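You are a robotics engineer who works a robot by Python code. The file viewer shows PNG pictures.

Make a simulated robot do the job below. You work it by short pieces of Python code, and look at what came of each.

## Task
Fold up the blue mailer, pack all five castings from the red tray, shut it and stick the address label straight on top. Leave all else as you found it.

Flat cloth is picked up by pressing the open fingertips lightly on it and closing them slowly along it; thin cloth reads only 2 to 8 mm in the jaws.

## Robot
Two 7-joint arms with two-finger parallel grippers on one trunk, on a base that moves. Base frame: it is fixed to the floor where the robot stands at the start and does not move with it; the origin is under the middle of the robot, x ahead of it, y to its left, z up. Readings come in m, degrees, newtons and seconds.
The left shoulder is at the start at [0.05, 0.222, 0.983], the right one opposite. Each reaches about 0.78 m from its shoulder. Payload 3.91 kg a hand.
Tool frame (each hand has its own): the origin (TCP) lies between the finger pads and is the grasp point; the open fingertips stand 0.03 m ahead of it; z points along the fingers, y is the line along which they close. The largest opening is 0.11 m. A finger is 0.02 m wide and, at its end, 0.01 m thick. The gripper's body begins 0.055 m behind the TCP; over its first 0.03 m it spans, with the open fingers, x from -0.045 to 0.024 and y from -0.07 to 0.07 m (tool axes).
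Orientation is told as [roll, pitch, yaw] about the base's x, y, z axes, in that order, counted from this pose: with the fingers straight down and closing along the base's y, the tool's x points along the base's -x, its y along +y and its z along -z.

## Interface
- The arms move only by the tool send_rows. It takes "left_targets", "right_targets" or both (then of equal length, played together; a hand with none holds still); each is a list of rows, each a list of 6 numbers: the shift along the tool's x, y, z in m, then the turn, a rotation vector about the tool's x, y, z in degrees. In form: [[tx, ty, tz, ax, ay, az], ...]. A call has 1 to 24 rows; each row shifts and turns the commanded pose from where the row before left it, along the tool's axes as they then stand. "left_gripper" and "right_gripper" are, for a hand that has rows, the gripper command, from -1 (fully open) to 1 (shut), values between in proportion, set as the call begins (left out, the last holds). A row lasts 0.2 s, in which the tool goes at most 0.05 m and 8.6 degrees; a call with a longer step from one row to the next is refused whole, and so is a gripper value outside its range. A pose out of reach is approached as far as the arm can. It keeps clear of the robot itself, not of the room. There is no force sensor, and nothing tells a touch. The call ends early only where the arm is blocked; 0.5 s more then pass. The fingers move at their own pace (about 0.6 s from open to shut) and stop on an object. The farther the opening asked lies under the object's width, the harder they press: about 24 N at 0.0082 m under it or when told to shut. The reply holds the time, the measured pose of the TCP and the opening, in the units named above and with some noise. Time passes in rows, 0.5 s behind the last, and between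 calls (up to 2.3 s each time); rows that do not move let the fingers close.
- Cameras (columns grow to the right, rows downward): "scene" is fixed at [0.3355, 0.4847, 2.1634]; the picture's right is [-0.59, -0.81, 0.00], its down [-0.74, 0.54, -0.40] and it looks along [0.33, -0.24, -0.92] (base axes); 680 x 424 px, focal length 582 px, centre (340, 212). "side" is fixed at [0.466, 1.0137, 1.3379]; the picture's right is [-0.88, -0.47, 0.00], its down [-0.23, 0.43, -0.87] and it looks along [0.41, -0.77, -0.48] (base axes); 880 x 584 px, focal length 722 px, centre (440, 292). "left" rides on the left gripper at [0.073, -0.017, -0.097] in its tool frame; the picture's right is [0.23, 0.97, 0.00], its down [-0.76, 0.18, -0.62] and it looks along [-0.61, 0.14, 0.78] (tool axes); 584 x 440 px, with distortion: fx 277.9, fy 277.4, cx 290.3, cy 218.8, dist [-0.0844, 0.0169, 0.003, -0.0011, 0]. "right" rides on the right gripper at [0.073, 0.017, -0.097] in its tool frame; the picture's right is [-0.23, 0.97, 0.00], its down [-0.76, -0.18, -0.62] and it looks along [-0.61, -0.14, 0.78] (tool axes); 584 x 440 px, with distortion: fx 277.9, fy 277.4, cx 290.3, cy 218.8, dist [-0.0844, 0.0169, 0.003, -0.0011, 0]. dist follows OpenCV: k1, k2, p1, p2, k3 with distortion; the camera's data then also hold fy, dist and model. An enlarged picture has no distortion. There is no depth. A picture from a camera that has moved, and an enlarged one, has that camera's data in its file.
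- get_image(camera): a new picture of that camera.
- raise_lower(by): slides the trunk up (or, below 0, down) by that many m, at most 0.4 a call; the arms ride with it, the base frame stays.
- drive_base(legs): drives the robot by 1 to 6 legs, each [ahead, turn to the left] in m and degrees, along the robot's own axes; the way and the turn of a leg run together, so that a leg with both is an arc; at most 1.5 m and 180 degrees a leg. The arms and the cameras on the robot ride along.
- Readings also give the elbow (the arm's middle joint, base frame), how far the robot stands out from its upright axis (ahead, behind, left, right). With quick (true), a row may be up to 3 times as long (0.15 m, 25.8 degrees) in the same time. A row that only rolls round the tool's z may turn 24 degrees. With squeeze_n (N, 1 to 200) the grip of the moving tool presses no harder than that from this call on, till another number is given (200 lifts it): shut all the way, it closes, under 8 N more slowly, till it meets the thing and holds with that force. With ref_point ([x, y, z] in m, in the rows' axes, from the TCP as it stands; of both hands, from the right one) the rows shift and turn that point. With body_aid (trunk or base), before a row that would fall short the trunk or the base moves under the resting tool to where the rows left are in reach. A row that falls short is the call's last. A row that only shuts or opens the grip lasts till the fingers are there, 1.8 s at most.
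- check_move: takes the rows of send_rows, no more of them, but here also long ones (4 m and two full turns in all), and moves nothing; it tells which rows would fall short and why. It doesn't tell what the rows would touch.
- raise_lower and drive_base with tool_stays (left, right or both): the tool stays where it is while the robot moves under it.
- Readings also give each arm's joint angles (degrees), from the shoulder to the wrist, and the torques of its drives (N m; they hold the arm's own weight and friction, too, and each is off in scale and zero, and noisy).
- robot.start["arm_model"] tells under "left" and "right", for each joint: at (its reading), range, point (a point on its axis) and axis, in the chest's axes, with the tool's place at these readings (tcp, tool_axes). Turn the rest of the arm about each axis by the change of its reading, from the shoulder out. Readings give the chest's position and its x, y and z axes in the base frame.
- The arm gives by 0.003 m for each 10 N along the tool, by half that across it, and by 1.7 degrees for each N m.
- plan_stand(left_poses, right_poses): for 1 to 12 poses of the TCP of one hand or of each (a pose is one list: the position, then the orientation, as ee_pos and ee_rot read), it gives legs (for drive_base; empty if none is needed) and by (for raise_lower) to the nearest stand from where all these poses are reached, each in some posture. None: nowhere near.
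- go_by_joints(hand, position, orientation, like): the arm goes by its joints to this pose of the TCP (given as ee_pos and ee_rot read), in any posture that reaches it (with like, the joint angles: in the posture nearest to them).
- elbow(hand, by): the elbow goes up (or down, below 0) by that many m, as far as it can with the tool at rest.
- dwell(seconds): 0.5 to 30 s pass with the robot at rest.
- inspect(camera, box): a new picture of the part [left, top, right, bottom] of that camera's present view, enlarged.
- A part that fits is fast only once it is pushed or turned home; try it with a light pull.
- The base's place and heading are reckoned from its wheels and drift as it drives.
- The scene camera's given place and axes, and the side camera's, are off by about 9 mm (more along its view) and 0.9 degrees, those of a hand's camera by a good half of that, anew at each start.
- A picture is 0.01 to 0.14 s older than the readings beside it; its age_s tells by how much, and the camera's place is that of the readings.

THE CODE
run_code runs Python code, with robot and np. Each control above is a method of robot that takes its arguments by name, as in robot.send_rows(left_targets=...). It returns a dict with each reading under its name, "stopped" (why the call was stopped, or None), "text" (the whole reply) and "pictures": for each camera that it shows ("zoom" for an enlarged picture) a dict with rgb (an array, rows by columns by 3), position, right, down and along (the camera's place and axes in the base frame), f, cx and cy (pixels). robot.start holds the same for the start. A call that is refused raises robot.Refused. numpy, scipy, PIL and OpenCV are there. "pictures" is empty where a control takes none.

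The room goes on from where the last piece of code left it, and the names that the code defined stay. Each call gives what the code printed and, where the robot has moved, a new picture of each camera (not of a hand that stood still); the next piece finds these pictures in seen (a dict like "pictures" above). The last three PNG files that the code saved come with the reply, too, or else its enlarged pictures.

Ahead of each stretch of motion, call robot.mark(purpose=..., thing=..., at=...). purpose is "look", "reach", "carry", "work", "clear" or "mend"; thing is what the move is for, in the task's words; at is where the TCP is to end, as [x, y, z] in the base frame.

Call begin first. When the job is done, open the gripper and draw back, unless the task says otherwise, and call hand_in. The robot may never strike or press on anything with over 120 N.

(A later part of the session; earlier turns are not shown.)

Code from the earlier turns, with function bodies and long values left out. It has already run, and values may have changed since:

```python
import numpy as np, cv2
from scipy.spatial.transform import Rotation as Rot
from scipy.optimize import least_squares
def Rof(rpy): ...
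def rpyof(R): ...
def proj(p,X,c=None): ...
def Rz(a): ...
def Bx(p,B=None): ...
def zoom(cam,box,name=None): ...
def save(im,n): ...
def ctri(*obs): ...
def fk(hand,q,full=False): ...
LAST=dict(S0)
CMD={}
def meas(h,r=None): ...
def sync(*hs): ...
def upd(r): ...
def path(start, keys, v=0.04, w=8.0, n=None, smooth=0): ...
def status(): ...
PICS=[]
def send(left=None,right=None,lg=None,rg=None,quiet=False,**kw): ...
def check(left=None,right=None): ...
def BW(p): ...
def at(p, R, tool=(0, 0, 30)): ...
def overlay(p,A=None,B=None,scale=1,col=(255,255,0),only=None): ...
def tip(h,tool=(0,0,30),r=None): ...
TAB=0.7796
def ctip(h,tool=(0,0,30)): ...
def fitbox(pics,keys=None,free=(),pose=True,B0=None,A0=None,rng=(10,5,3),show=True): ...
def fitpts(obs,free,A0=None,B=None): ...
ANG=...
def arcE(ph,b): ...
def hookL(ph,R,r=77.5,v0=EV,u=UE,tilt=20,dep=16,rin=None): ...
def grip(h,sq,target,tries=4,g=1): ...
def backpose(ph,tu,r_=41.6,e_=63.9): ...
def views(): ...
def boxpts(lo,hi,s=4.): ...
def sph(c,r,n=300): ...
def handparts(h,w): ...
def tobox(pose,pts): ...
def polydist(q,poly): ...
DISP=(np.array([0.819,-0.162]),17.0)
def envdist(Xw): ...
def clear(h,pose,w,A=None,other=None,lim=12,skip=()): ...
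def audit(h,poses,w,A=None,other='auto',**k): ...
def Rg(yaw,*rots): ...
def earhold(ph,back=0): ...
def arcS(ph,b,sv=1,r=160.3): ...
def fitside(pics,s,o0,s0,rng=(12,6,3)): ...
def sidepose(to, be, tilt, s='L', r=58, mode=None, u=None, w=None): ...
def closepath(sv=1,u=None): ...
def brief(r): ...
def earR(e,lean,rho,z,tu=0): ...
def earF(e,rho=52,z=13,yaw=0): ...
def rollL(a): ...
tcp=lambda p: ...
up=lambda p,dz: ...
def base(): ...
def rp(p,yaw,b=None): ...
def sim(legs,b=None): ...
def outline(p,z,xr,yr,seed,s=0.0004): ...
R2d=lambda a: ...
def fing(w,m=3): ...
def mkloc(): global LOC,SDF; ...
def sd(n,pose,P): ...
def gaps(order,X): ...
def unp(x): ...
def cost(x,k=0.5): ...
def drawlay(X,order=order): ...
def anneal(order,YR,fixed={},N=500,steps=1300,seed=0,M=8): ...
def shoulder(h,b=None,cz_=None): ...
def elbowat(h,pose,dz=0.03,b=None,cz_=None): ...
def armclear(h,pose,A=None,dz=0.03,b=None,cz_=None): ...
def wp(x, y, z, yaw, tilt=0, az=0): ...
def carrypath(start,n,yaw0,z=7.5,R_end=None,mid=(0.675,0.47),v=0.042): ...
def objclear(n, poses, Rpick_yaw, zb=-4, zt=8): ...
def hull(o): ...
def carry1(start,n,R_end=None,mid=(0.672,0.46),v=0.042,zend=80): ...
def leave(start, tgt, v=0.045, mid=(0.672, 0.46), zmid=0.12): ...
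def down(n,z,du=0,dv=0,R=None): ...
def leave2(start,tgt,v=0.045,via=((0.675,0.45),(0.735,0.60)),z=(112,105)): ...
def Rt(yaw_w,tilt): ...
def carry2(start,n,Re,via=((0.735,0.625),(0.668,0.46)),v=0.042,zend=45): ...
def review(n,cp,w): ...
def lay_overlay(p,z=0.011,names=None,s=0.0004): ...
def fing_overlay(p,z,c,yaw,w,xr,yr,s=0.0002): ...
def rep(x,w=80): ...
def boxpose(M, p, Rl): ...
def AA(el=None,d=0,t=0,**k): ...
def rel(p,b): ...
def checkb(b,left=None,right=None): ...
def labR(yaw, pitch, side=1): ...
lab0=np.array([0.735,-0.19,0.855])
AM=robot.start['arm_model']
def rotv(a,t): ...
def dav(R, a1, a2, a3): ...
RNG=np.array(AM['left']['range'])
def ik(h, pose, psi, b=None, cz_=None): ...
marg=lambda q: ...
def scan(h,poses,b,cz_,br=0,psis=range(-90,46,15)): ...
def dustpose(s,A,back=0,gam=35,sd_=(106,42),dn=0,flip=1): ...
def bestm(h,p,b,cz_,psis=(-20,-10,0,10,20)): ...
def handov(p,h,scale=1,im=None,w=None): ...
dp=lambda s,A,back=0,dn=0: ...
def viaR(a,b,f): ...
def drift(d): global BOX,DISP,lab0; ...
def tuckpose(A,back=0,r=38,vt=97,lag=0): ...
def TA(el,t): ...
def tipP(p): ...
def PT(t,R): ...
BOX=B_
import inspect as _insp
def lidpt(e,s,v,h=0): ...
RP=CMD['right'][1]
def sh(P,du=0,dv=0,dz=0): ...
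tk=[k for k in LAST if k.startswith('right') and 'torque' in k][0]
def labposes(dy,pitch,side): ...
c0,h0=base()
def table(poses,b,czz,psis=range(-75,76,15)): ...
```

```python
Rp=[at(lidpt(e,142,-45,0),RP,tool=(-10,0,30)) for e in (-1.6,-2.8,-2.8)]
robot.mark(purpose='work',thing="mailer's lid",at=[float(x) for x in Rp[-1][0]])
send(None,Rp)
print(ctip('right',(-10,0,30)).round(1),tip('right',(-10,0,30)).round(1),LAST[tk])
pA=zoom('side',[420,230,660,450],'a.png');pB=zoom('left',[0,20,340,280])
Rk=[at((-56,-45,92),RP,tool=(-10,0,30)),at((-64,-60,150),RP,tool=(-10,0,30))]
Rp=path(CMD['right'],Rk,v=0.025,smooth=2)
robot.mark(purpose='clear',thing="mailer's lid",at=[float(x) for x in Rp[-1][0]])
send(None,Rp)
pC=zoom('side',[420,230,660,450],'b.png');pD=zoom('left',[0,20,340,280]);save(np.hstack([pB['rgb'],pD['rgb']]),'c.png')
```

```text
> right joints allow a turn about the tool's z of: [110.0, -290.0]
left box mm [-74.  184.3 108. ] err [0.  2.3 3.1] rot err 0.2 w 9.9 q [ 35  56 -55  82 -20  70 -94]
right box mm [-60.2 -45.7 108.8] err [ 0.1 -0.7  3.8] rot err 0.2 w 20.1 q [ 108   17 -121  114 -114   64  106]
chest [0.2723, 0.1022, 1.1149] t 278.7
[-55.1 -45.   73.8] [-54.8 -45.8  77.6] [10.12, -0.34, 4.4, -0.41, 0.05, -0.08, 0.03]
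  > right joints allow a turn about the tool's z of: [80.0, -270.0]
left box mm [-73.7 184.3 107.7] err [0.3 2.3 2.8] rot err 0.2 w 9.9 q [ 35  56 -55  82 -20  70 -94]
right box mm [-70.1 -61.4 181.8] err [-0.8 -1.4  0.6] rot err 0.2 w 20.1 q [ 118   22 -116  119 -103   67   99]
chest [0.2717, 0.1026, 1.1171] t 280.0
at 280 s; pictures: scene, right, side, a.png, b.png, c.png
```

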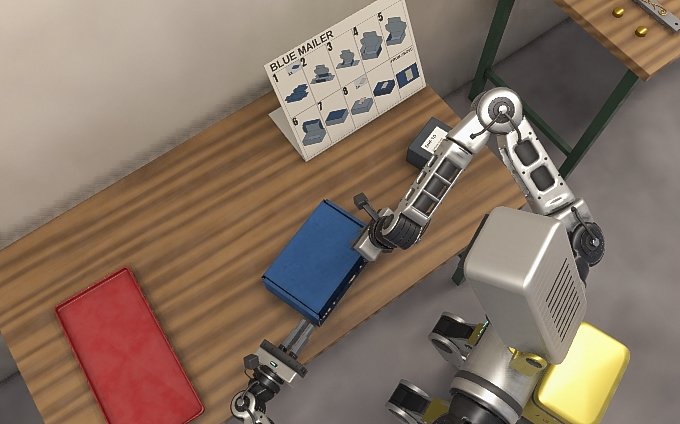

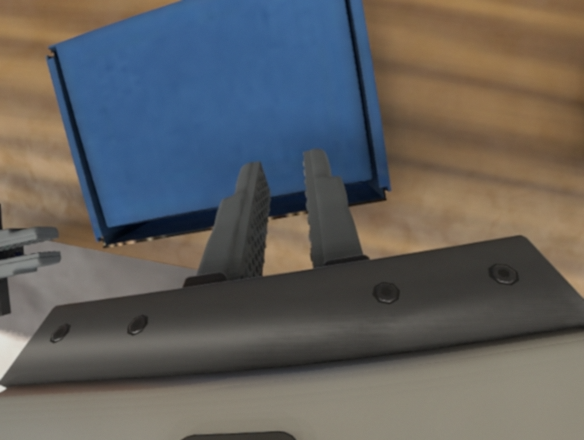

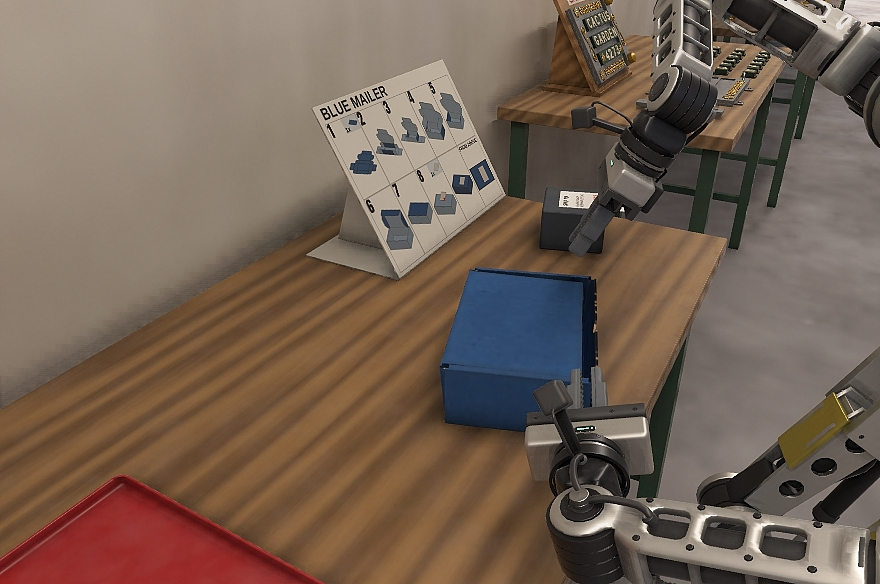

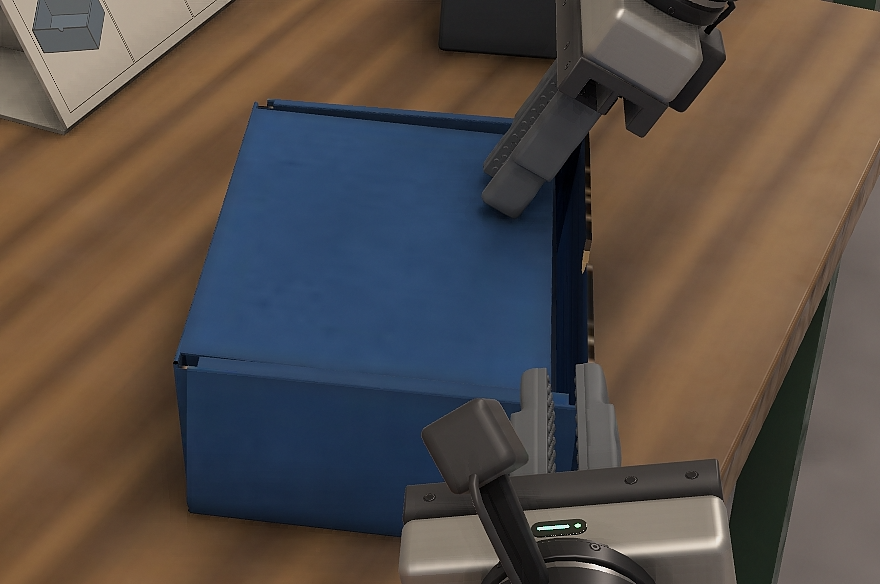

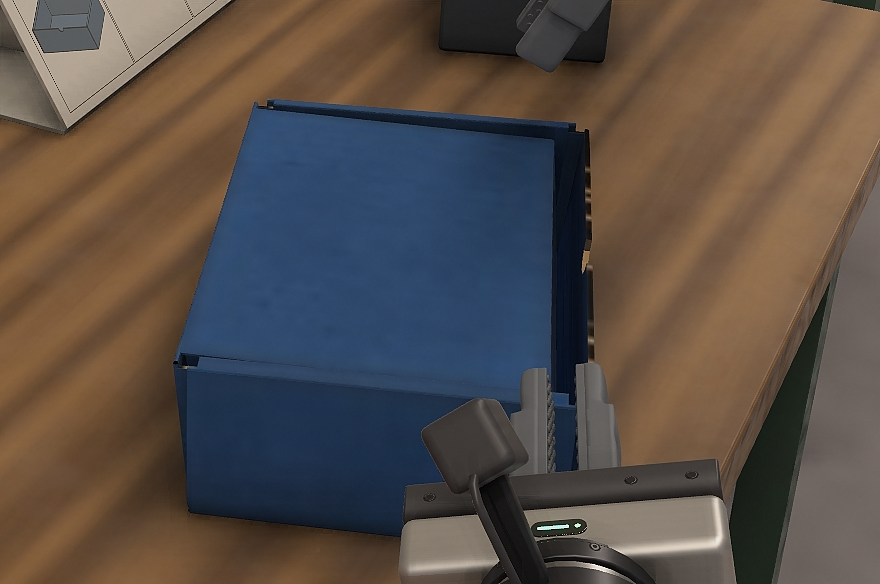

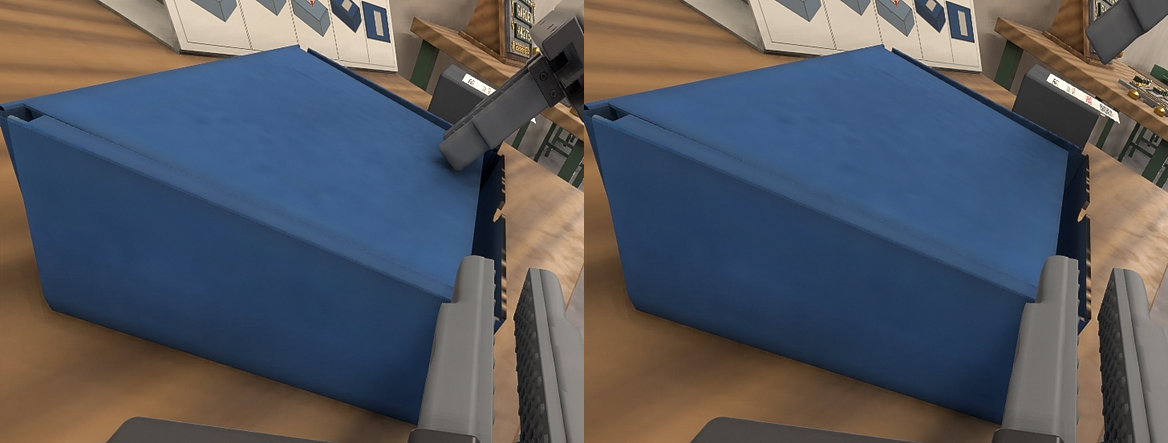

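```python
pl1=zoom('left',[235,50,325,118],'a.png')
def tr(P,b):  # pose that rides with the base from base() to b
    c,h=base();return (b[0]+Rz(b[1]-h)@(P[0]-c),Rz(b[1]-h)@P[1])
def qpose(h,q,b,czz=None):
    P,R,pts=fk(h,q,True);o=b[0]+[0,0,czz or LAST['chest position'][2]];M=Rz(b[1]);return (o+M@P,M@R),[o+M@p for p in pts]
c0,h0=base();bb=(c0-Rz(h0)@[0.14,0,0],h0);fl=Rz(17)@[1.,0,0]
Rk=labR(17,14,-1);pre=(lab0-fl*0.075+[0,0,0.055]-Rk[:,2]*0.03,Rk)
qs=np.array(LAST['right_joint angles'])
A_=TA(-2,82);A_['B']=84.3
for psi in(-30,-15,0,15,30):
    s=ik('right',pre,psi,bb,1.114);qg=s[0][1];print(psi,qg.round(),s[1].round(2))
    for t in np.linspace(0,1,6):
        P,pts=qpose('right',qs+(qg-qs)*t,bb);print('   ',((Bx(P[0])-[0,0,TAB])*1000).round(),'E',pts[3].round(2),'W',pts[5].round(2),clear('right',P,30,A_,lim=25))
```

```text
-30 [-40.  36.  34. 130.  40. -25. -81.] [ 0.19 -0.36  0.92]
    [-210.  -60.  182.] E [ 0.53 -0.15  1.24] W [0.48 0.12 1.13] []
    [-375.   80.  211.] E [ 0.56 -0.15  1.1 ] W [0.45 0.12 1.12] []
    [-361.   74.  361.] E [ 0.51 -0.18  0.97] W [0.49 0.08 1.1 ] []
    [-225.  -72.  382.] E [ 0.42 -0.23  0.88] W [ 0.53 -0.02  1.04] []
    [-171. -269.  257.] E [ 0.3  -0.3   0.87] W [ 0.52 -0.14  0.97] []
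    [-252. -425.  141.] E [ 0.19 -0.36  0.93] W [ 0.46 -0.27  0.97] []
-15 [-50.  47.  34. 130.  14. -18. -47.] [ 0.2  -0.4   0.98]
    [-210.  -60.  182.] E [ 0.53 -0.15  1.24] W [0.48 0.12 1.13] []
    [-355.   70.  196.] E [ 0.55 -0.16  1.09] W [0.46 0.11 1.11] []
    [-339.   64.  311.] E [ 0.5  -0.21  0.96] W [0.5  0.06 1.07] []
    [-228.  -73.  319.] E [ 0.4  -0.27  0.89] W [ 0.53 -0.04  1.01] []
    [-190. -265.  222.] E [ 0.28 -0.34  0.9 ] W [ 0.5  -0.16  0.96] []
    [-252. -425.  141.] E [ 0.2  -0.4   0.98] W [ 0.46 -0.27  0.97] []
0 [ 117.  122. -142.  130.  -22.  -19.   -3.] [ 0.23 -0.42  1.03]
    [-210.  -60.  182.] E [ 0.53 -0.15  1.24] W [0.48 0.12 1.13] []
    [-226. -110.  165.] E [ 0.52 -0.25  1.22] W [0.54 0.03 1.12] []
    [-228. -145.  177.] E [ 0.48 -0.33  1.18] W [ 0.57 -0.07  1.1 ] []
    [-210. -207.  198.] E [ 0.41 -0.4   1.13] W [ 0.56 -0.16  1.06] []
    [-205. -311.  194.] E [ 0.32 -0.43  1.08] W [ 0.52 -0.23  1.01] []
    [-252. -425.  141.] E [ 0.23 -0.42  1.04] W [ 0.46 -0.27  0.97] []
15 [  97.  112. -131.  130.  -44.  -27.   26.] [ 0.26 -0.43  1.09]
    [-210.  -60.  182.] E [ 0.53 -0.15  1.24] W [0.48 0.12 1.13] []
    [-229.  -90.  154.] E [ 0.53 -0.23  1.21] W [0.53 0.04 1.11] []
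    [-231. -118.  155.] E [ 0.49 -0.31  1.16] W [ 0.56 -0.05  1.07] []
    [-213. -178.  166.] E [ 0.43 -0.38  1.13] W [ 0.55 -0.13  1.03] []
    [-206. -286.  165.] E [ 0.35 -0.42  1.1 ] W [ 0.52 -0.21  1.  ] []
    [-252. -425.  141.] E [ 0.26 -0.43  1.09] W [ 0.46 -0.27  0.97] []
30 [  59.  106. -102.  130.  -52.  -37.   44.] [ 0.3  -0.43  1.14]
    [-210.  -60.  182.] E [ 0.53 -0.15  1.24] W [0.48 0.12 1.13] []
    [-244.  -55.  144.] E [ 0.54 -0.22  1.18] W [0.52 0.05 1.09] []
    [-246.  -72.  144.] E [ 0.51 -0.3   1.12] W [ 0.54 -0.02  1.05] []
    [-222. -140.  148.] E [ 0.45 -0.36  1.1 ] W [ 0.54 -0.11  1.  ] []
    [-210. -266.  141.] E [ 0.38 -0.41  1.1 ] W [ 0.51 -0.19  0.97] []
    [-252. -425.  141.] E [ 0.3  -0.43  1.15] W [ 0.46 -0.27  0.97] []
at 280 s; pictures: a.png
```

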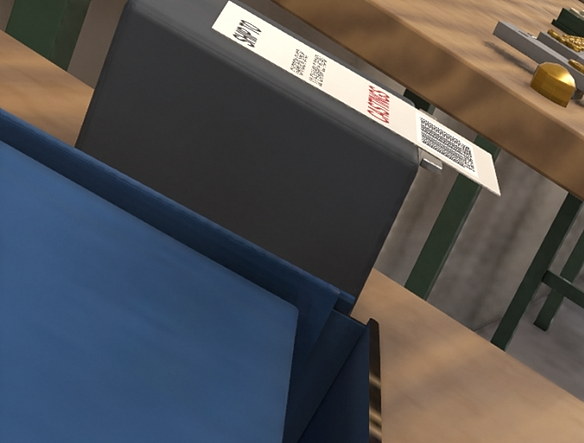

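```python
pl2=zoom('left',[282,58,322,88],'a.png')
def pitchR(az,pitch):
    z=Rz(az)@[np.cos(np.radians(pitch)),0,-np.sin(np.radians(pitch))];x=Rz(az)@[np.sin(np.radians(pitch)),0,np.cos(np.radians(pitch))];return np.stack([x,np.cross(z,x),z],1)
Rk=labR(17,6,-1);pick=(lab0+fl*0.020-Rk[:,2]*0.03,Rk);pre=(pick[0]-fl*0.05+[0,0,0.012],Rk)
Rl=labR(17.4,10,-1);place=(BW((-27,0,95))-Rl[:,2]*0.03,Rl);post=(place[0]-fl*0.05,Rl)
LP=[at((45,0,82),pitchR(17.4-30,55)),at((-35,0,80),pitchR(17.4-30,55))]
def sc(h,P,b,czz,br,psis):
    out=[]
    for psi in psis:
        s=ik(h,P,psi,b,czz)
        if s is None: return -99
        q=s[0][br];m=marg(q)
        if h=='right': m=min(m,abs(q[5])+8,abs(q[1]-90)+8)
        out.append(m)
    return max(out) if h=='left' else min(out)
res=[]
for back in(0.05,0.1,0.15,0.2):
  for turn in(0,-10,-20,-30):
    b=sim([(-back,turn)])[-1]
    for czz in(1.04,1.114,1.18):
        r=[sc('right',P,b,czz,1,(-10,10)) for P in(pre,pick,place,post)]+[sc('left',P,b,czz,0,(-20,0,20)) for P in LP]
        res.append((min(r),back,turn,czz,np.round(r)))
for r in sorted(res,key=lambda r:-r[0])[:14]: print(r)
```

```text
(np.float64(23.816621675331845), 0.15, 0, 1.114, array([26., 24., 30., 27., 27., 42.]))
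(np.float64(23.00364660836391), 0.15, 0, 1.18, array([28., 30., 27., 28., 23., 40.]))
(np.float64(21.734892260280276), 0.1, -10, 1.114, array([23., 25., 22., 22., 49., 39.]))
(np.float64(20.822114145239993), 0.1, 0, 1.18, array([25., 28., 28., 21., 35., 36.]))
(np.float64(19.816022662709514), 0.15, -10, 1.114, array([24., 27., 20., 22., 46., 45.]))
(np.float64(19.332944968974573), 0.2, -10, 1.04, array([22., 26., 19., 23., 34., 50.]))
(np.float64(18.42426505049056), 0.1, -10, 1.18, array([27., 29., 18., 19., 44., 31.]))
(np.float64(18.008811326979952), 0.05, -10, 1.18, array([24., 28., 19., 18., 35., 26.]))
(np.float64(16.585309846631617), 0.1, -10, 1.04, array([17., 17., 24., 23., 54., 41.]))
(np.float64(15.763332283956913), 0.15, -10, 1.18, array([28., 29., 16., 19., 43., 38.]))
(np.float64(15.574792253628942), 0.2, -10, 1.114, array([26., 26., 16., 20., 30., 49.]))
(np.float64(15.331254889786123), 0.15, -10, 1.04, array([15., 24., 23., 25., 47., 52.]))
(np.float64(15.29675709962629), 0.05, -10, 1.114, array([20., 24., 22., 15., 43., 31.]))
(np.float64(14.715600306613396), 0.1, -20, 1.04, array([21., 27., 15., 16., 52., 32.]))
at 280 s; pictures: a.png
```

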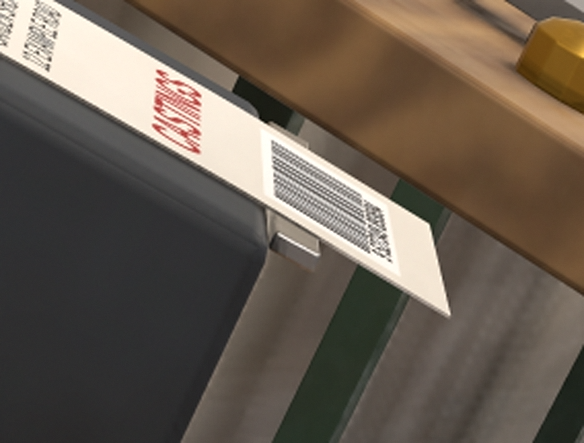

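```python
robot.mark(purpose='reach',thing='address label',at=[float(x) for x in pick[0]])
r=upd(robot.drive_base(legs=[[-0.15,0]]))
print(r['stopped'],r['robot x, y, heading']);sync();status()
pv=views()
B_,A_=fitbox(pv,keys=['F','B','oL','oR','sL','sR'],free=('F','B'),A0=dict(TA(-2,82),B=84.3,lid=97.7),B0=[np.array([0.742,0.2689,0]),17.4])
pS=zoom('scene',[395,105,475,185],'a.png');pD=zoom('side',[530,170,630,255],'b.png')
```

```text
None [0.1347, 0.0563, 19.1]
left box mm [-223.4  184.4  107.1] err [0. 0. 0.] rot err 0.0 w 9.9 q [ 35  56 -55  82 -20  70 -94]
right box mm [-220.3  -60.   181.7] err [0. 0. 0.] rot err 0.0 w 20.1 q [ 118   22 -116  118 -103   67   99]
chest [0.1293, 0.0539, 1.1157] t 281.6
fit [0.7418 0.2688] 17.47 {'F': np.float64(84.0), 'B': np.float64(83.9)} n [151, 120] med 0.21
at 282 s; pictures: scene, right, left, side, a.png, b.png
```

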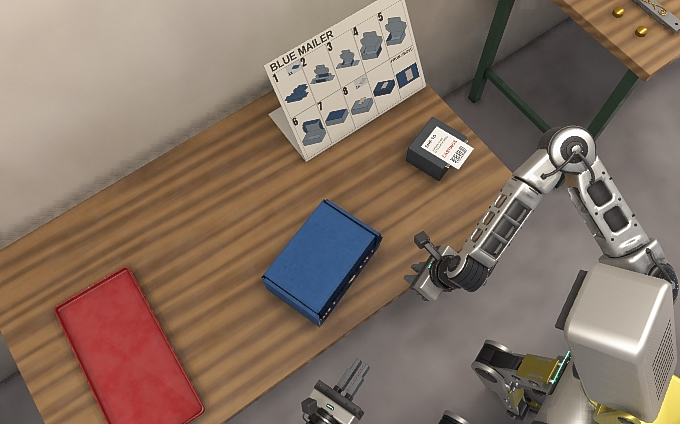

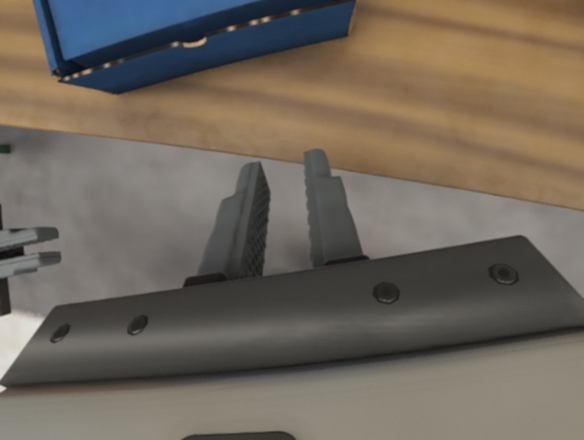

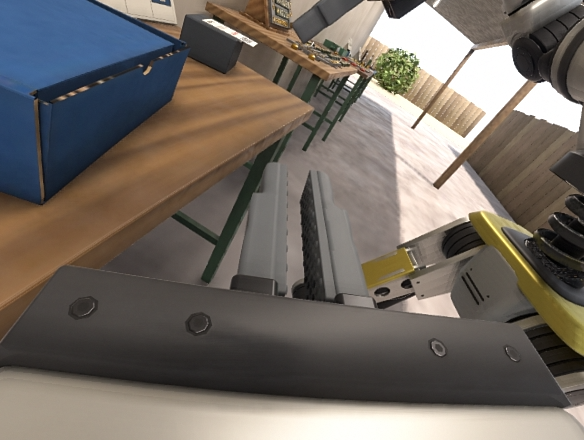

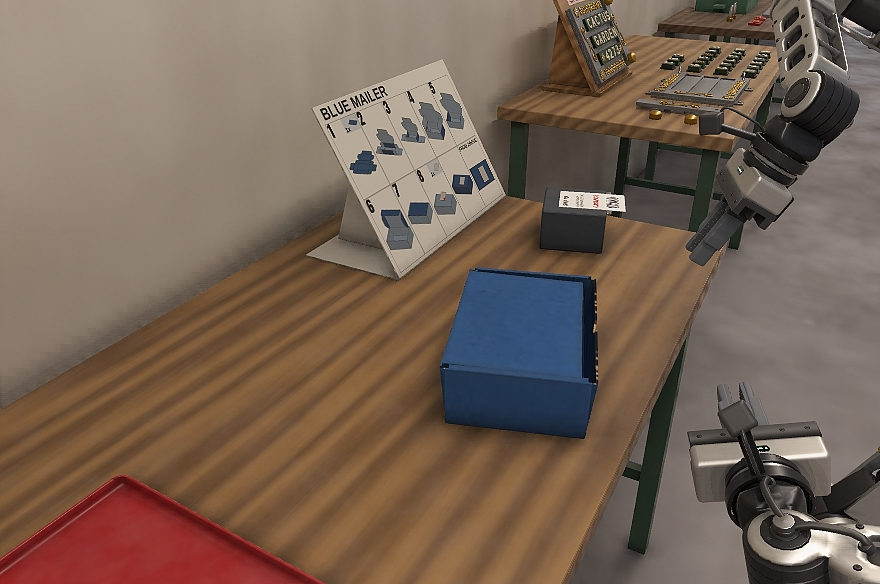

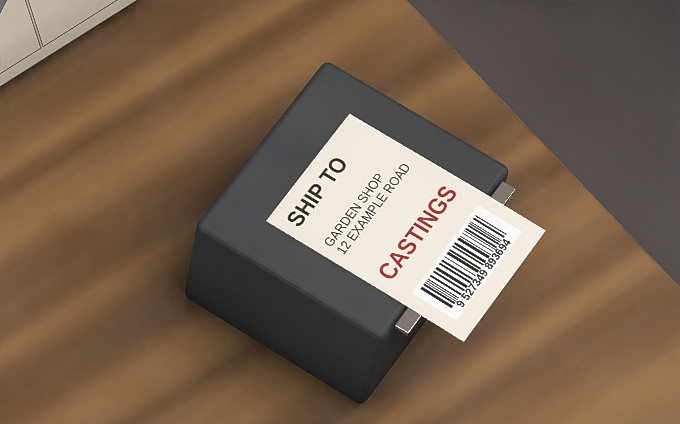

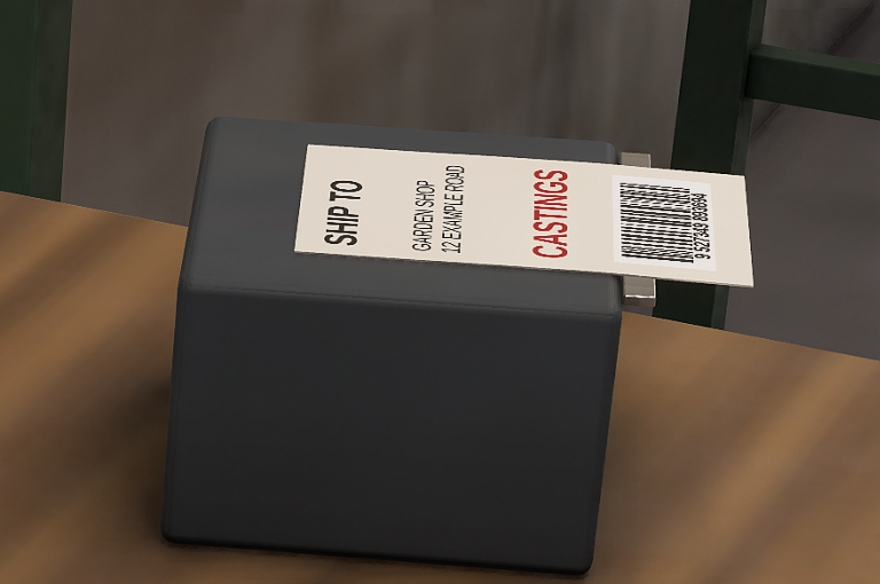

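```python
BOX=[B_[0].copy(),B_[1]];ANG.update(F=84.0,B=83.9,tuck=82,lid=180-83.9+2)
obs={'TL':((266,221),(294,251)),'TR':((350,114),(307,145)),'BL':((465,342),(753,287)),'BR':((545,232),(745,176)),'barL':((409,333),(655,298)),'barR':((516,189),(651,154))}
LC={}
for k,(a,b) in obs.items():
    X,e=ctri((pS,*a),(pD,*b));LC[k]=X;print(k,X.round(4),(e*1000).round(1))
d=(LC['TL']+LC['TR']-LC['BL']-LC['BR'])/2;w=(LC['TL']+LC['BL']-LC['TR']-LC['BR'])/2
print('len',np.linalg.norm(d),'yaw',np.degrees(np.arctan2(d[1],d[0])),'wid',np.linalg.norm(w),np.degrees(np.arctan2(w[1],w[0]))-90)
lab0=(LC['BL']+LC['BR'])/2;fl=d/np.linalg.norm(d);print(lab0,'bar',((LC['barL']+LC['barR'])/2-lab0)@fl)
# drift check with the hand cameras
ph=[zoom('right',[20,0,380,130]),zoom('left',[0,0,270,210])]
Bh,Ah=fitbox(ph,keys=['F','oL','oR','sL','sR'],free=())
print((Bh[0]-BOX[0])*1000,Bh[1]-BOX[1])
save(overlay(ph[0],ANG,BOX,2,only=['lid','F','oL','oR']),'a.png');save(overlay(ph[1],ANG,BOX,2,only=['lid','F','oL','oR']),'b.png')
pl3=zoom('left',[180,10,270,78]);im=cv2.resize(pl3['rgb'],None,fx=2,fy=2)
for k in LC: q=proj(pl3,LC[k])[0]*2;cv2.circle(im,(int(q[0]),int(q[1])),3,(0,255,0),-1)
save(im,'c.png')
```

```text
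TL [ 0.8317 -0.1144  0.8549] [0. 0.]
TR [ 0.8537 -0.1873  0.8545] [0.2 0.2]
BL [ 0.723  -0.1479  0.8535] [0.3 0.3]
BR [ 0.7444 -0.2189  0.8545] [0.1 0.1]
barL [ 0.7429 -0.1297  0.8535] [0.1 0.1]
barR [ 0.7711 -0.2241  0.8541] [0. 0.]
len 0.11372484147659427 yaw 16.622780425194627 wid 0.0751144504146625 16.776559385867372
[ 0.7337 -0.1834  0.854 ] bar 0.024156912046791
fit [0.7445 0.2663] 17.36 {} n [92, 61] med 0.63
[ 2.7408 -2.4258  0.    ] -0.10833406207802909
at 282 s; pictures: a.png, b.png, c.png
```

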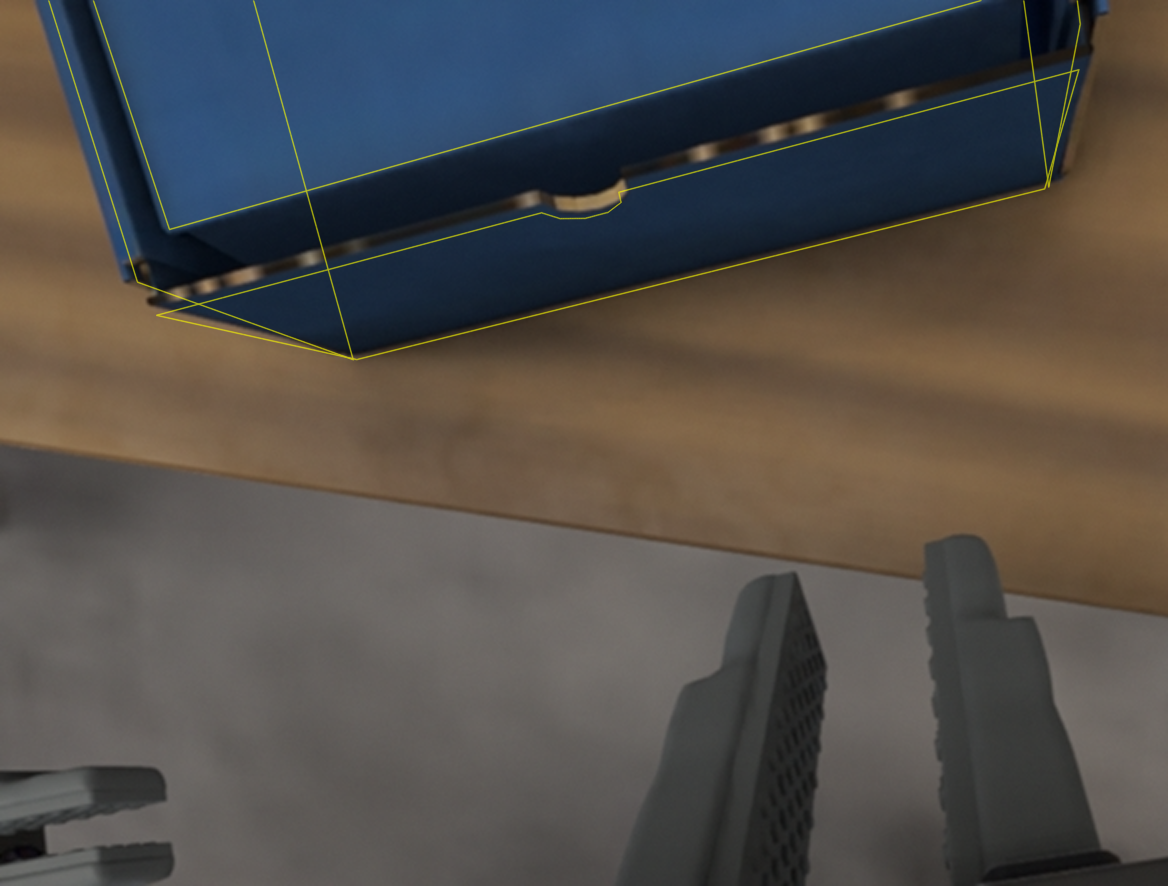

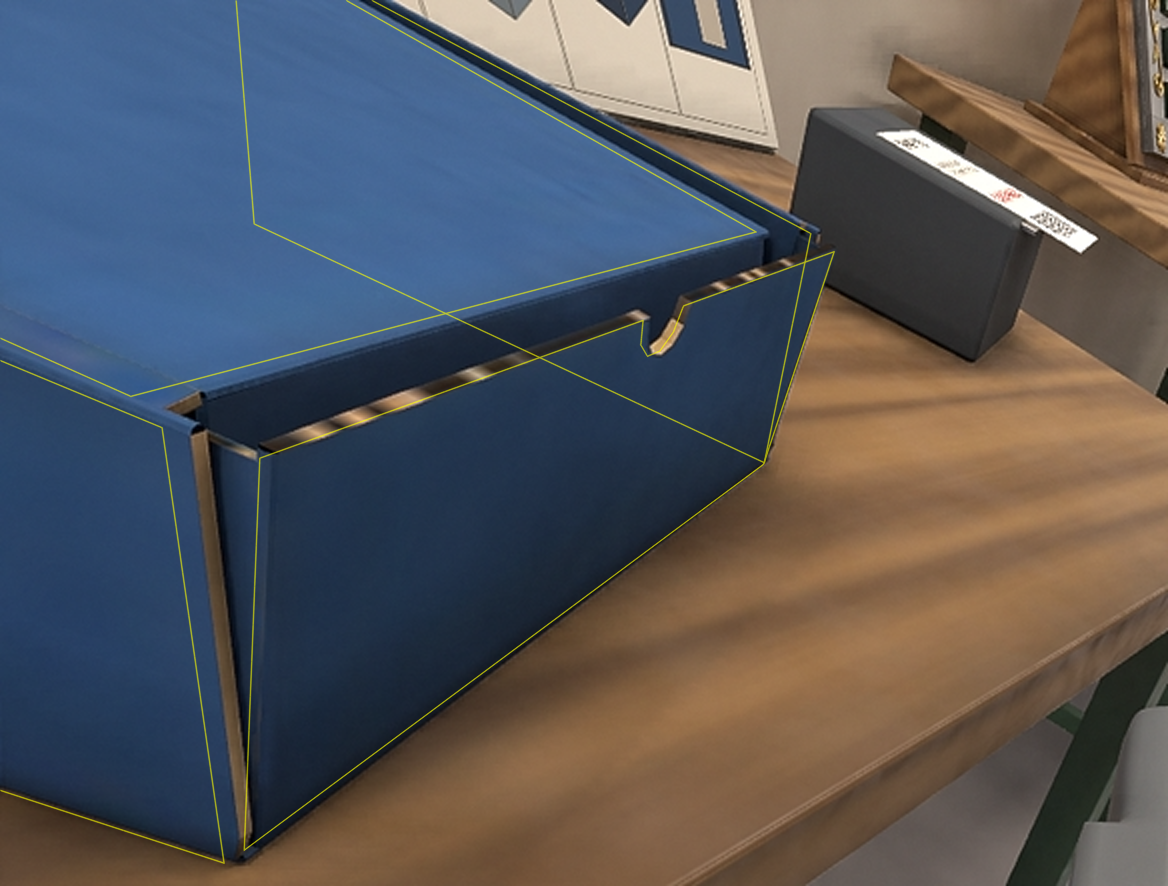

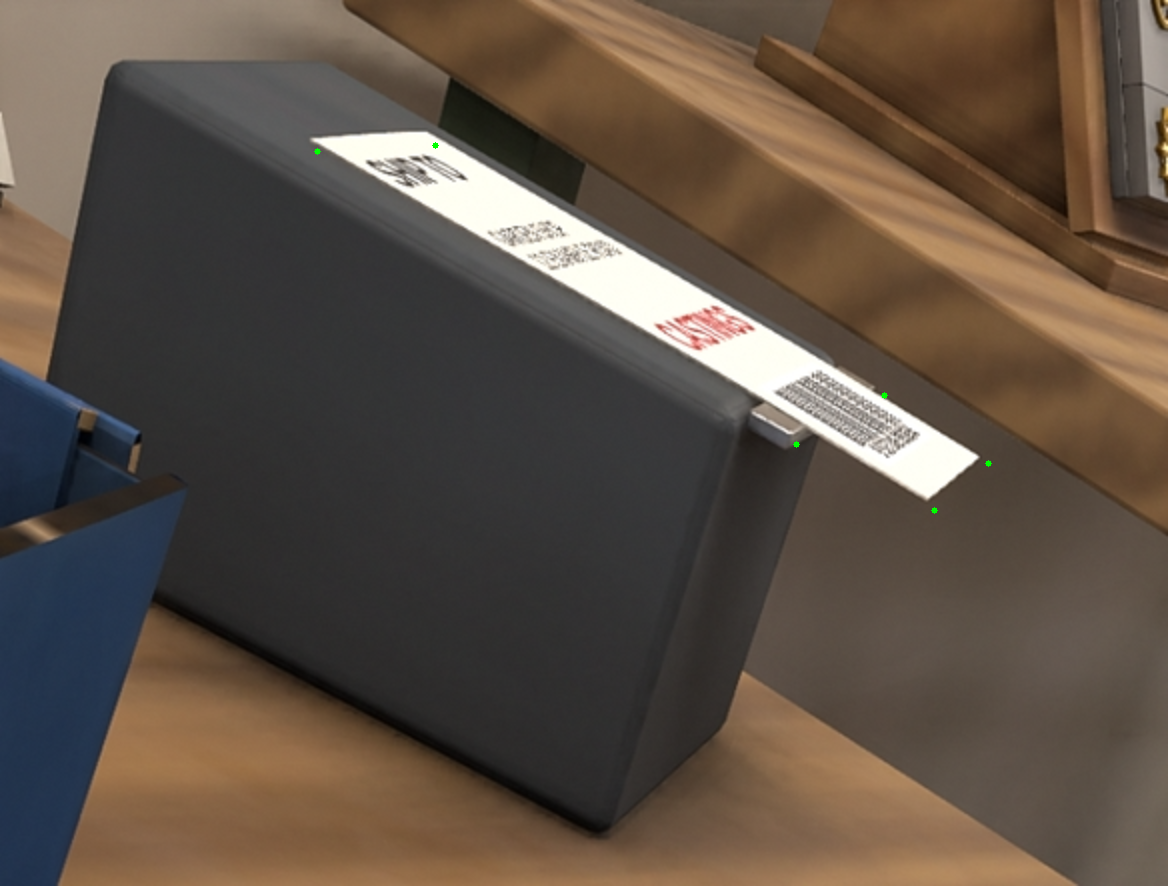

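```python
drift((0.0022,-0.0018));lab0[2]=0.855
for k in LC: LC[k]=LC[k]+[0.0022,-0.0018,0]
LY=16.7;fl=Rz(LY)@[1.,0,0]
b=(np.r_[LAST['chest position'][:2],0],base()[1]);qs=np.array(LAST['right_joint angles'])
Rk=labR(LY,12,-1);pre=(lab0-fl*0.035+[0,0,0.035]-Rk[:,2]*0.03,Rk)
for psi in(-10,0,10,20,30):
    s=ik('right',pre,psi,b,1.115);qg=s[0][1];print(psi,qg.round(),s[1].round(2))
    X=[]
    for t in np.linspace(0,1,7):
        P,pts=qpose('right',qs+(qg-qs)*t,b);X.append(((Bx(P[0])-[0,0,TAB])*1000).round().astype(int).tolist());c=clear('right',P,20,ANG,lim=25)
        if c: X.append(c)
    print('   ',X)
Rm=Rot.from_rotvec
for pitch,roll in((45,45),(35,60),(30,90)):
    R=pitchR(LY,pitch)@Rz(roll);mid=(lab0-fl*0.055+[0,0,0.06]-R[:,2]*0.03,R);print(pitch,roll,'cam dir',R[:,0].round(2))
    table([mid],b,1.115,range(-15,46,15));check(None,path(CMD['right'],[mid]))
```

```text
-10 [-39.  58.  19. 120. -19. -19. -11.] [ 0.26 -0.41  0.99]
    [[-221, -62, 181], [-316, 39, 169], [-326, 67, 232], [-257, 7, 266], [-185, -124, 231], [-171, -284, 164], [-208, -428, 117]]
0 [-45.  66.  19. 120. -35. -23.  11.] [ 0.27 -0.42  1.02]
    [[-221, -62, 181], [-306, 34, 166], [-306, 54, 215], [-240, -15, 231], [-184, -149, 192], [-180, -302, 141], [-208, -428, 117]]
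10 [-54.  74.  21. 120. -44. -29.  26.] [ 0.3  -0.43  1.06]
    [[-221, -62, 181], [-299, 31, 163], [-289, 40, 202], [-225, -44, 203], [-184, -185, 159], [-190, -328, 124], [-208, -428, 117]]
20 [ 107.   98. -145.  120.  -49.  -35.   38.] [ 0.32 -0.43  1.09]
    [[-221, -62, 181], [-225, -86, 155], [-220, -108, 148], [-202, -145, 152], [-179, -211, 156], [-173, -311, 146], [-208, -428, 117]]
30 [ 30.  95. -73. 120. -51. -42.  47.] [ 0.35 -0.42  1.12]
    [[-221, -62, 181], [-257, -30, 146], [-259, -25, 146], [-227, -66, 149], [-191, -159, 137], [-181, -289, 117], [-208, -428, 117]]
45 45 cam dir [ 0.68 -0.53  0.5 ]
 -15  -32   69   34  124 -124   58   73 E(0.01,-0.51,1.03)
   0  111  101 -118  124 -123   47   82 E(0.02,-0.52,1.09)
  15   42  101  -57  124 -125   36   94 E(0.03,-0.52,1.16)
  30    9  111  -33  124 -132   25  110 E(0.05,-0.50,1.22)
  45   -5  122  -27  124 -153   17  139 E(0.08,-0.48,1.27)
right every row is in reach
35 60 cam dir [ 0.52 -0.75  0.41]
 -15  -40   63   36  127 -134   47   90 E(-0.02,-0.49,1.01)
   0  113  106 -125  127 -139   37  105 E(-0.01,-0.51,1.08)
  15   62  103  -83  127 -150   29  125 E(0.01,-0.52,1.14)
  30   18  109  -47  127 -168   24  153 E(0.04,-0.51,1.20)
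  45   -3  119  -34  127  167   24 -173 E(0.07,-0.49,1.25)
right every row is in reach
30 90 cam dir [ 0.29 -0.96  0.  ]
 -15  -42   60   36  128 -140   40  122 E(-0.03,-0.49,1.00)
   0  115  109 -130  128 -149   33  141 E(-0.02,-0.51,1.07)
  15   71  103  -94  128 -165   27  166 E(0.00,-0.52,1.13)
  30   22  107  -54  128  173   26 -163 E(0.03,-0.51,1.19)
  45   -2  116  -37  128  155   30 -135 E(0.07,-0.49,1.24)
right every row is in reach
at 282 s; pictures: scene, side
```

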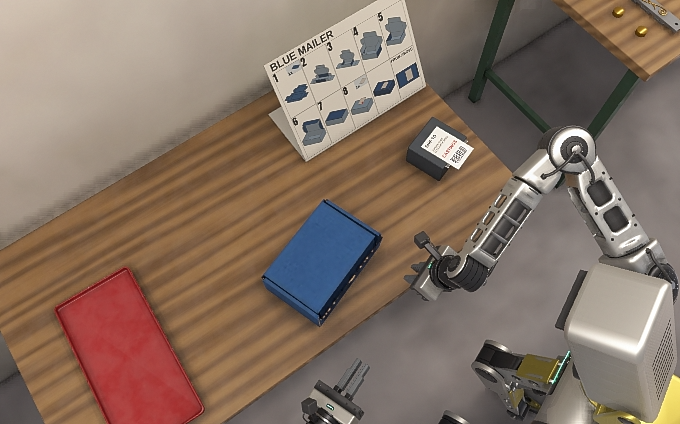

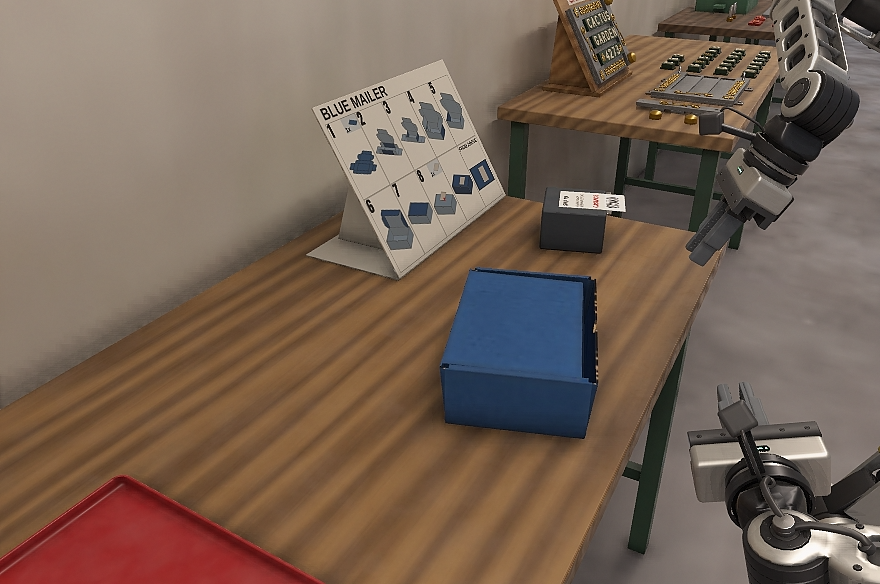

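```python
def iknear(h,pose,like,b):
    def f(q):
        P,_=qpose(h,q,b);return np.r_[(P[0]-pose[0])*1000,np.degrees(Rot.from_matrix(P[1]@pose[1].T).as_rotvec())*3,(q-like)*0.01]
    return least_squares(f,np.array(like,float)).x
like=iknear('right',pre,np.array([58,88,-100,120,-50,-39,43.]),b);print(like.round())
for t in np.linspace(0,1,9):
    P,pts=qpose('right',qs+(like-qs)*t,b);print(((Bx(P[0])-[0,0,TAB])*1000).round(),pts[3].round(2),pts[5].round(2),clear('right',P,20,ANG,other=(meas('left'),10),lim=30))
print(rpyof(pre[1]),np.abs(Rof(rpyof(pre[1]))-pre[1]).max())
robot.mark(purpose='reach',thing='address label',at=[float(x) for x in pick[0]])
r=upd(robot.go_by_joints(hand='right',position=[float(x) for x in pre[0]],orientation=[float(x) for x in rpyof(pre[1])],like=[float(x) for x in like]))
print(r['text']);CMD['right']=pre;status()
```

```text
[  58.   94. -100.  120.  -51.  -40.   44.]
[-221.  -62.  181.] [ 0.52 -0.15  1.24] [0.47 0.11 1.13] []
[-241.  -51.  152.] [ 0.53 -0.19  1.2 ] [0.5  0.08 1.11] []
[-251.  -45.  142.] [ 0.53 -0.23  1.16] [0.52 0.05 1.08] []
[-244.  -53.  143.] [ 0.52 -0.27  1.13] [0.54 0.   1.05] []
[-223.  -82.  146.] [ 0.49 -0.31  1.1 ] [ 0.55 -0.04  1.02] []
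[-197. -137.  143.] [ 0.46 -0.35  1.09] [ 0.55 -0.1   0.99] []
[-179. -218.  134.] [ 0.42 -0.38  1.09] [ 0.54 -0.15  0.96] []
[-180. -318.  122.] [ 0.38 -0.41  1.09] [ 0.52 -0.2   0.94] []
[-208. -428.  117.] [ 0.34 -0.42  1.11] [ 0.5  -0.26  0.94] [('f+', 'disp', 51)]
[-78.    0.  106.7] 3.885780586188048e-16
clock: 285.2
left_ee_pos: [0.4708, 0.3715, 0.8866]
left_ee_rot: [90.5, 76.4, -160.6]
left_width: 0.0099
left_joint angles: [35.2, 55.5, -54.7, 81.6, -20.3, 70.6, -93.8]
left_joint torques: [10.07, 5.95, 5.7, 2.58, 0.78, 0.22, -0.13]
left_elbow: [0.1353, 0.5403, 0.9736]
right_ee_pos: [0.6755, -0.2024, 0.8962]
right_ee_rot: [-77.9, -0.2, 106.7]
right_width: 0.0201
right_joint angles: [62.0, 94.4, -104.1, 120.0, -51.0, -40.1, 44.4]
right_joint torques: [4.96, 4.57, 5.56, 0.67, -0.43, -0.77, -0.03]
right_elbow: [0.3451, -0.422, 1.1137]
trunk travel left (down, up): [-0.358, 0.124]
robot x, y, heading: [0.1278, 0.051, 18.9]
stands out: [0.487, 0.293, 0.526, 0.58]
chest position: [0.1305, 0.0541, 1.1177]
chest axes: [[0.9444, 0.3289, -0.0001], [-0.3289, 0.9444, 0.0], [0.0001, 0.0, 1.0]]
left box mm [-229.2  181.7  107. ] err [-0.4  0.  -0.1] rot err 0.0 w 9.9 q [ 35  56 -55  82 -20  71 -94]
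right box mm [-206.2 -427.2  116.6] err [ 1.5  0.9 -0. ] rot err 0.2 w 20.1 q [  62   94 -104  120  -51  -40   44]
chest [0.1305, 0.0541, 1.1177] t 285.2
at 285 s; pictures: scene, right, side
```

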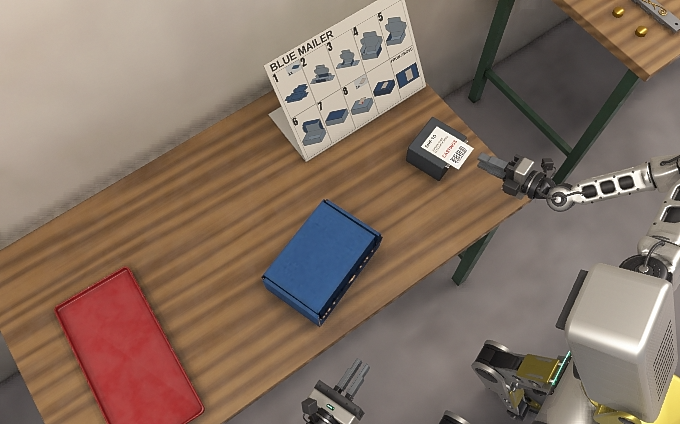

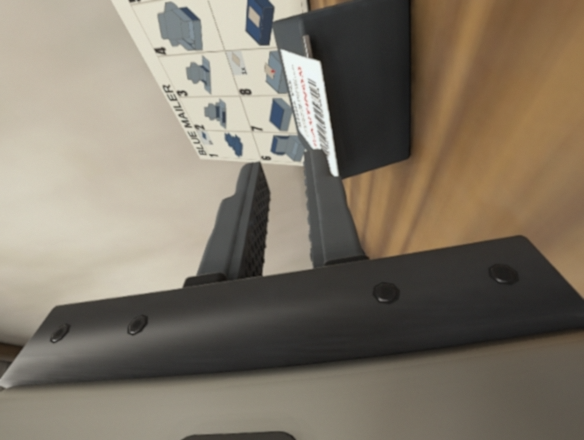

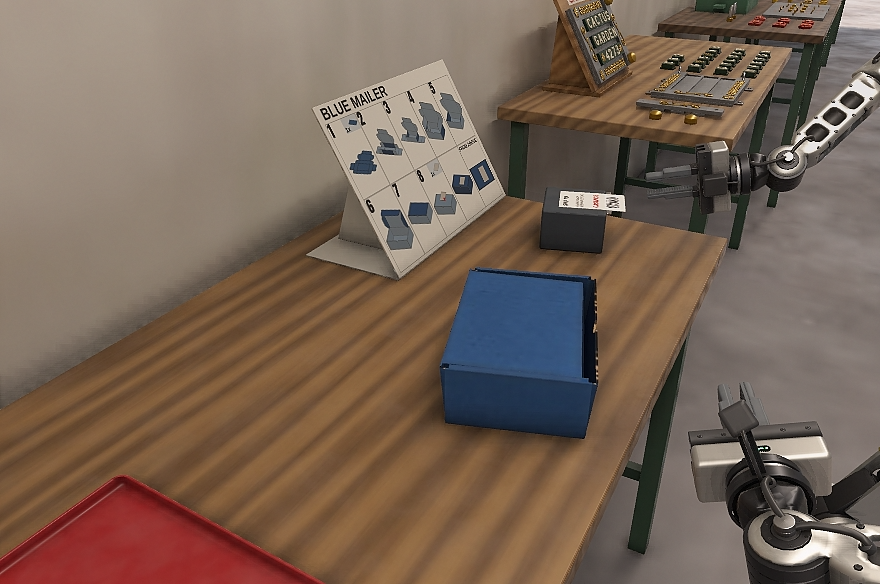

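```python
pr=zoom('right',[210,20,430,200]);im=cv2.resize(pr['rgb'],None,fx=2,fy=2,interpolation=cv2.INTER_CUBIC)
for k in LC:
    q=proj(pr,LC[k])[0]*2;cv2.circle(im,(int(q[0]),int(q[1])),3,(0,255,0),-1);print(k,(q/2).round(1))
save(handov(pr,'right',2,im),'a.png')
pD=zoom('side',[590,140,730,235]);save(handov(pD,'right'),'b.png')
pS=zoom('scene',[430,125,540,200]);save(handov(pS,'right'),'c.png')
```

```text
TL [238.3 289.5]
TR [195.6  95.7]
BL [328.9 407. ]
BR [283.9 139.8]
barL [308.8 402.3]
barR [248.8  70.7]
at 285 s; pictures: a.png, b.png, c.png
```

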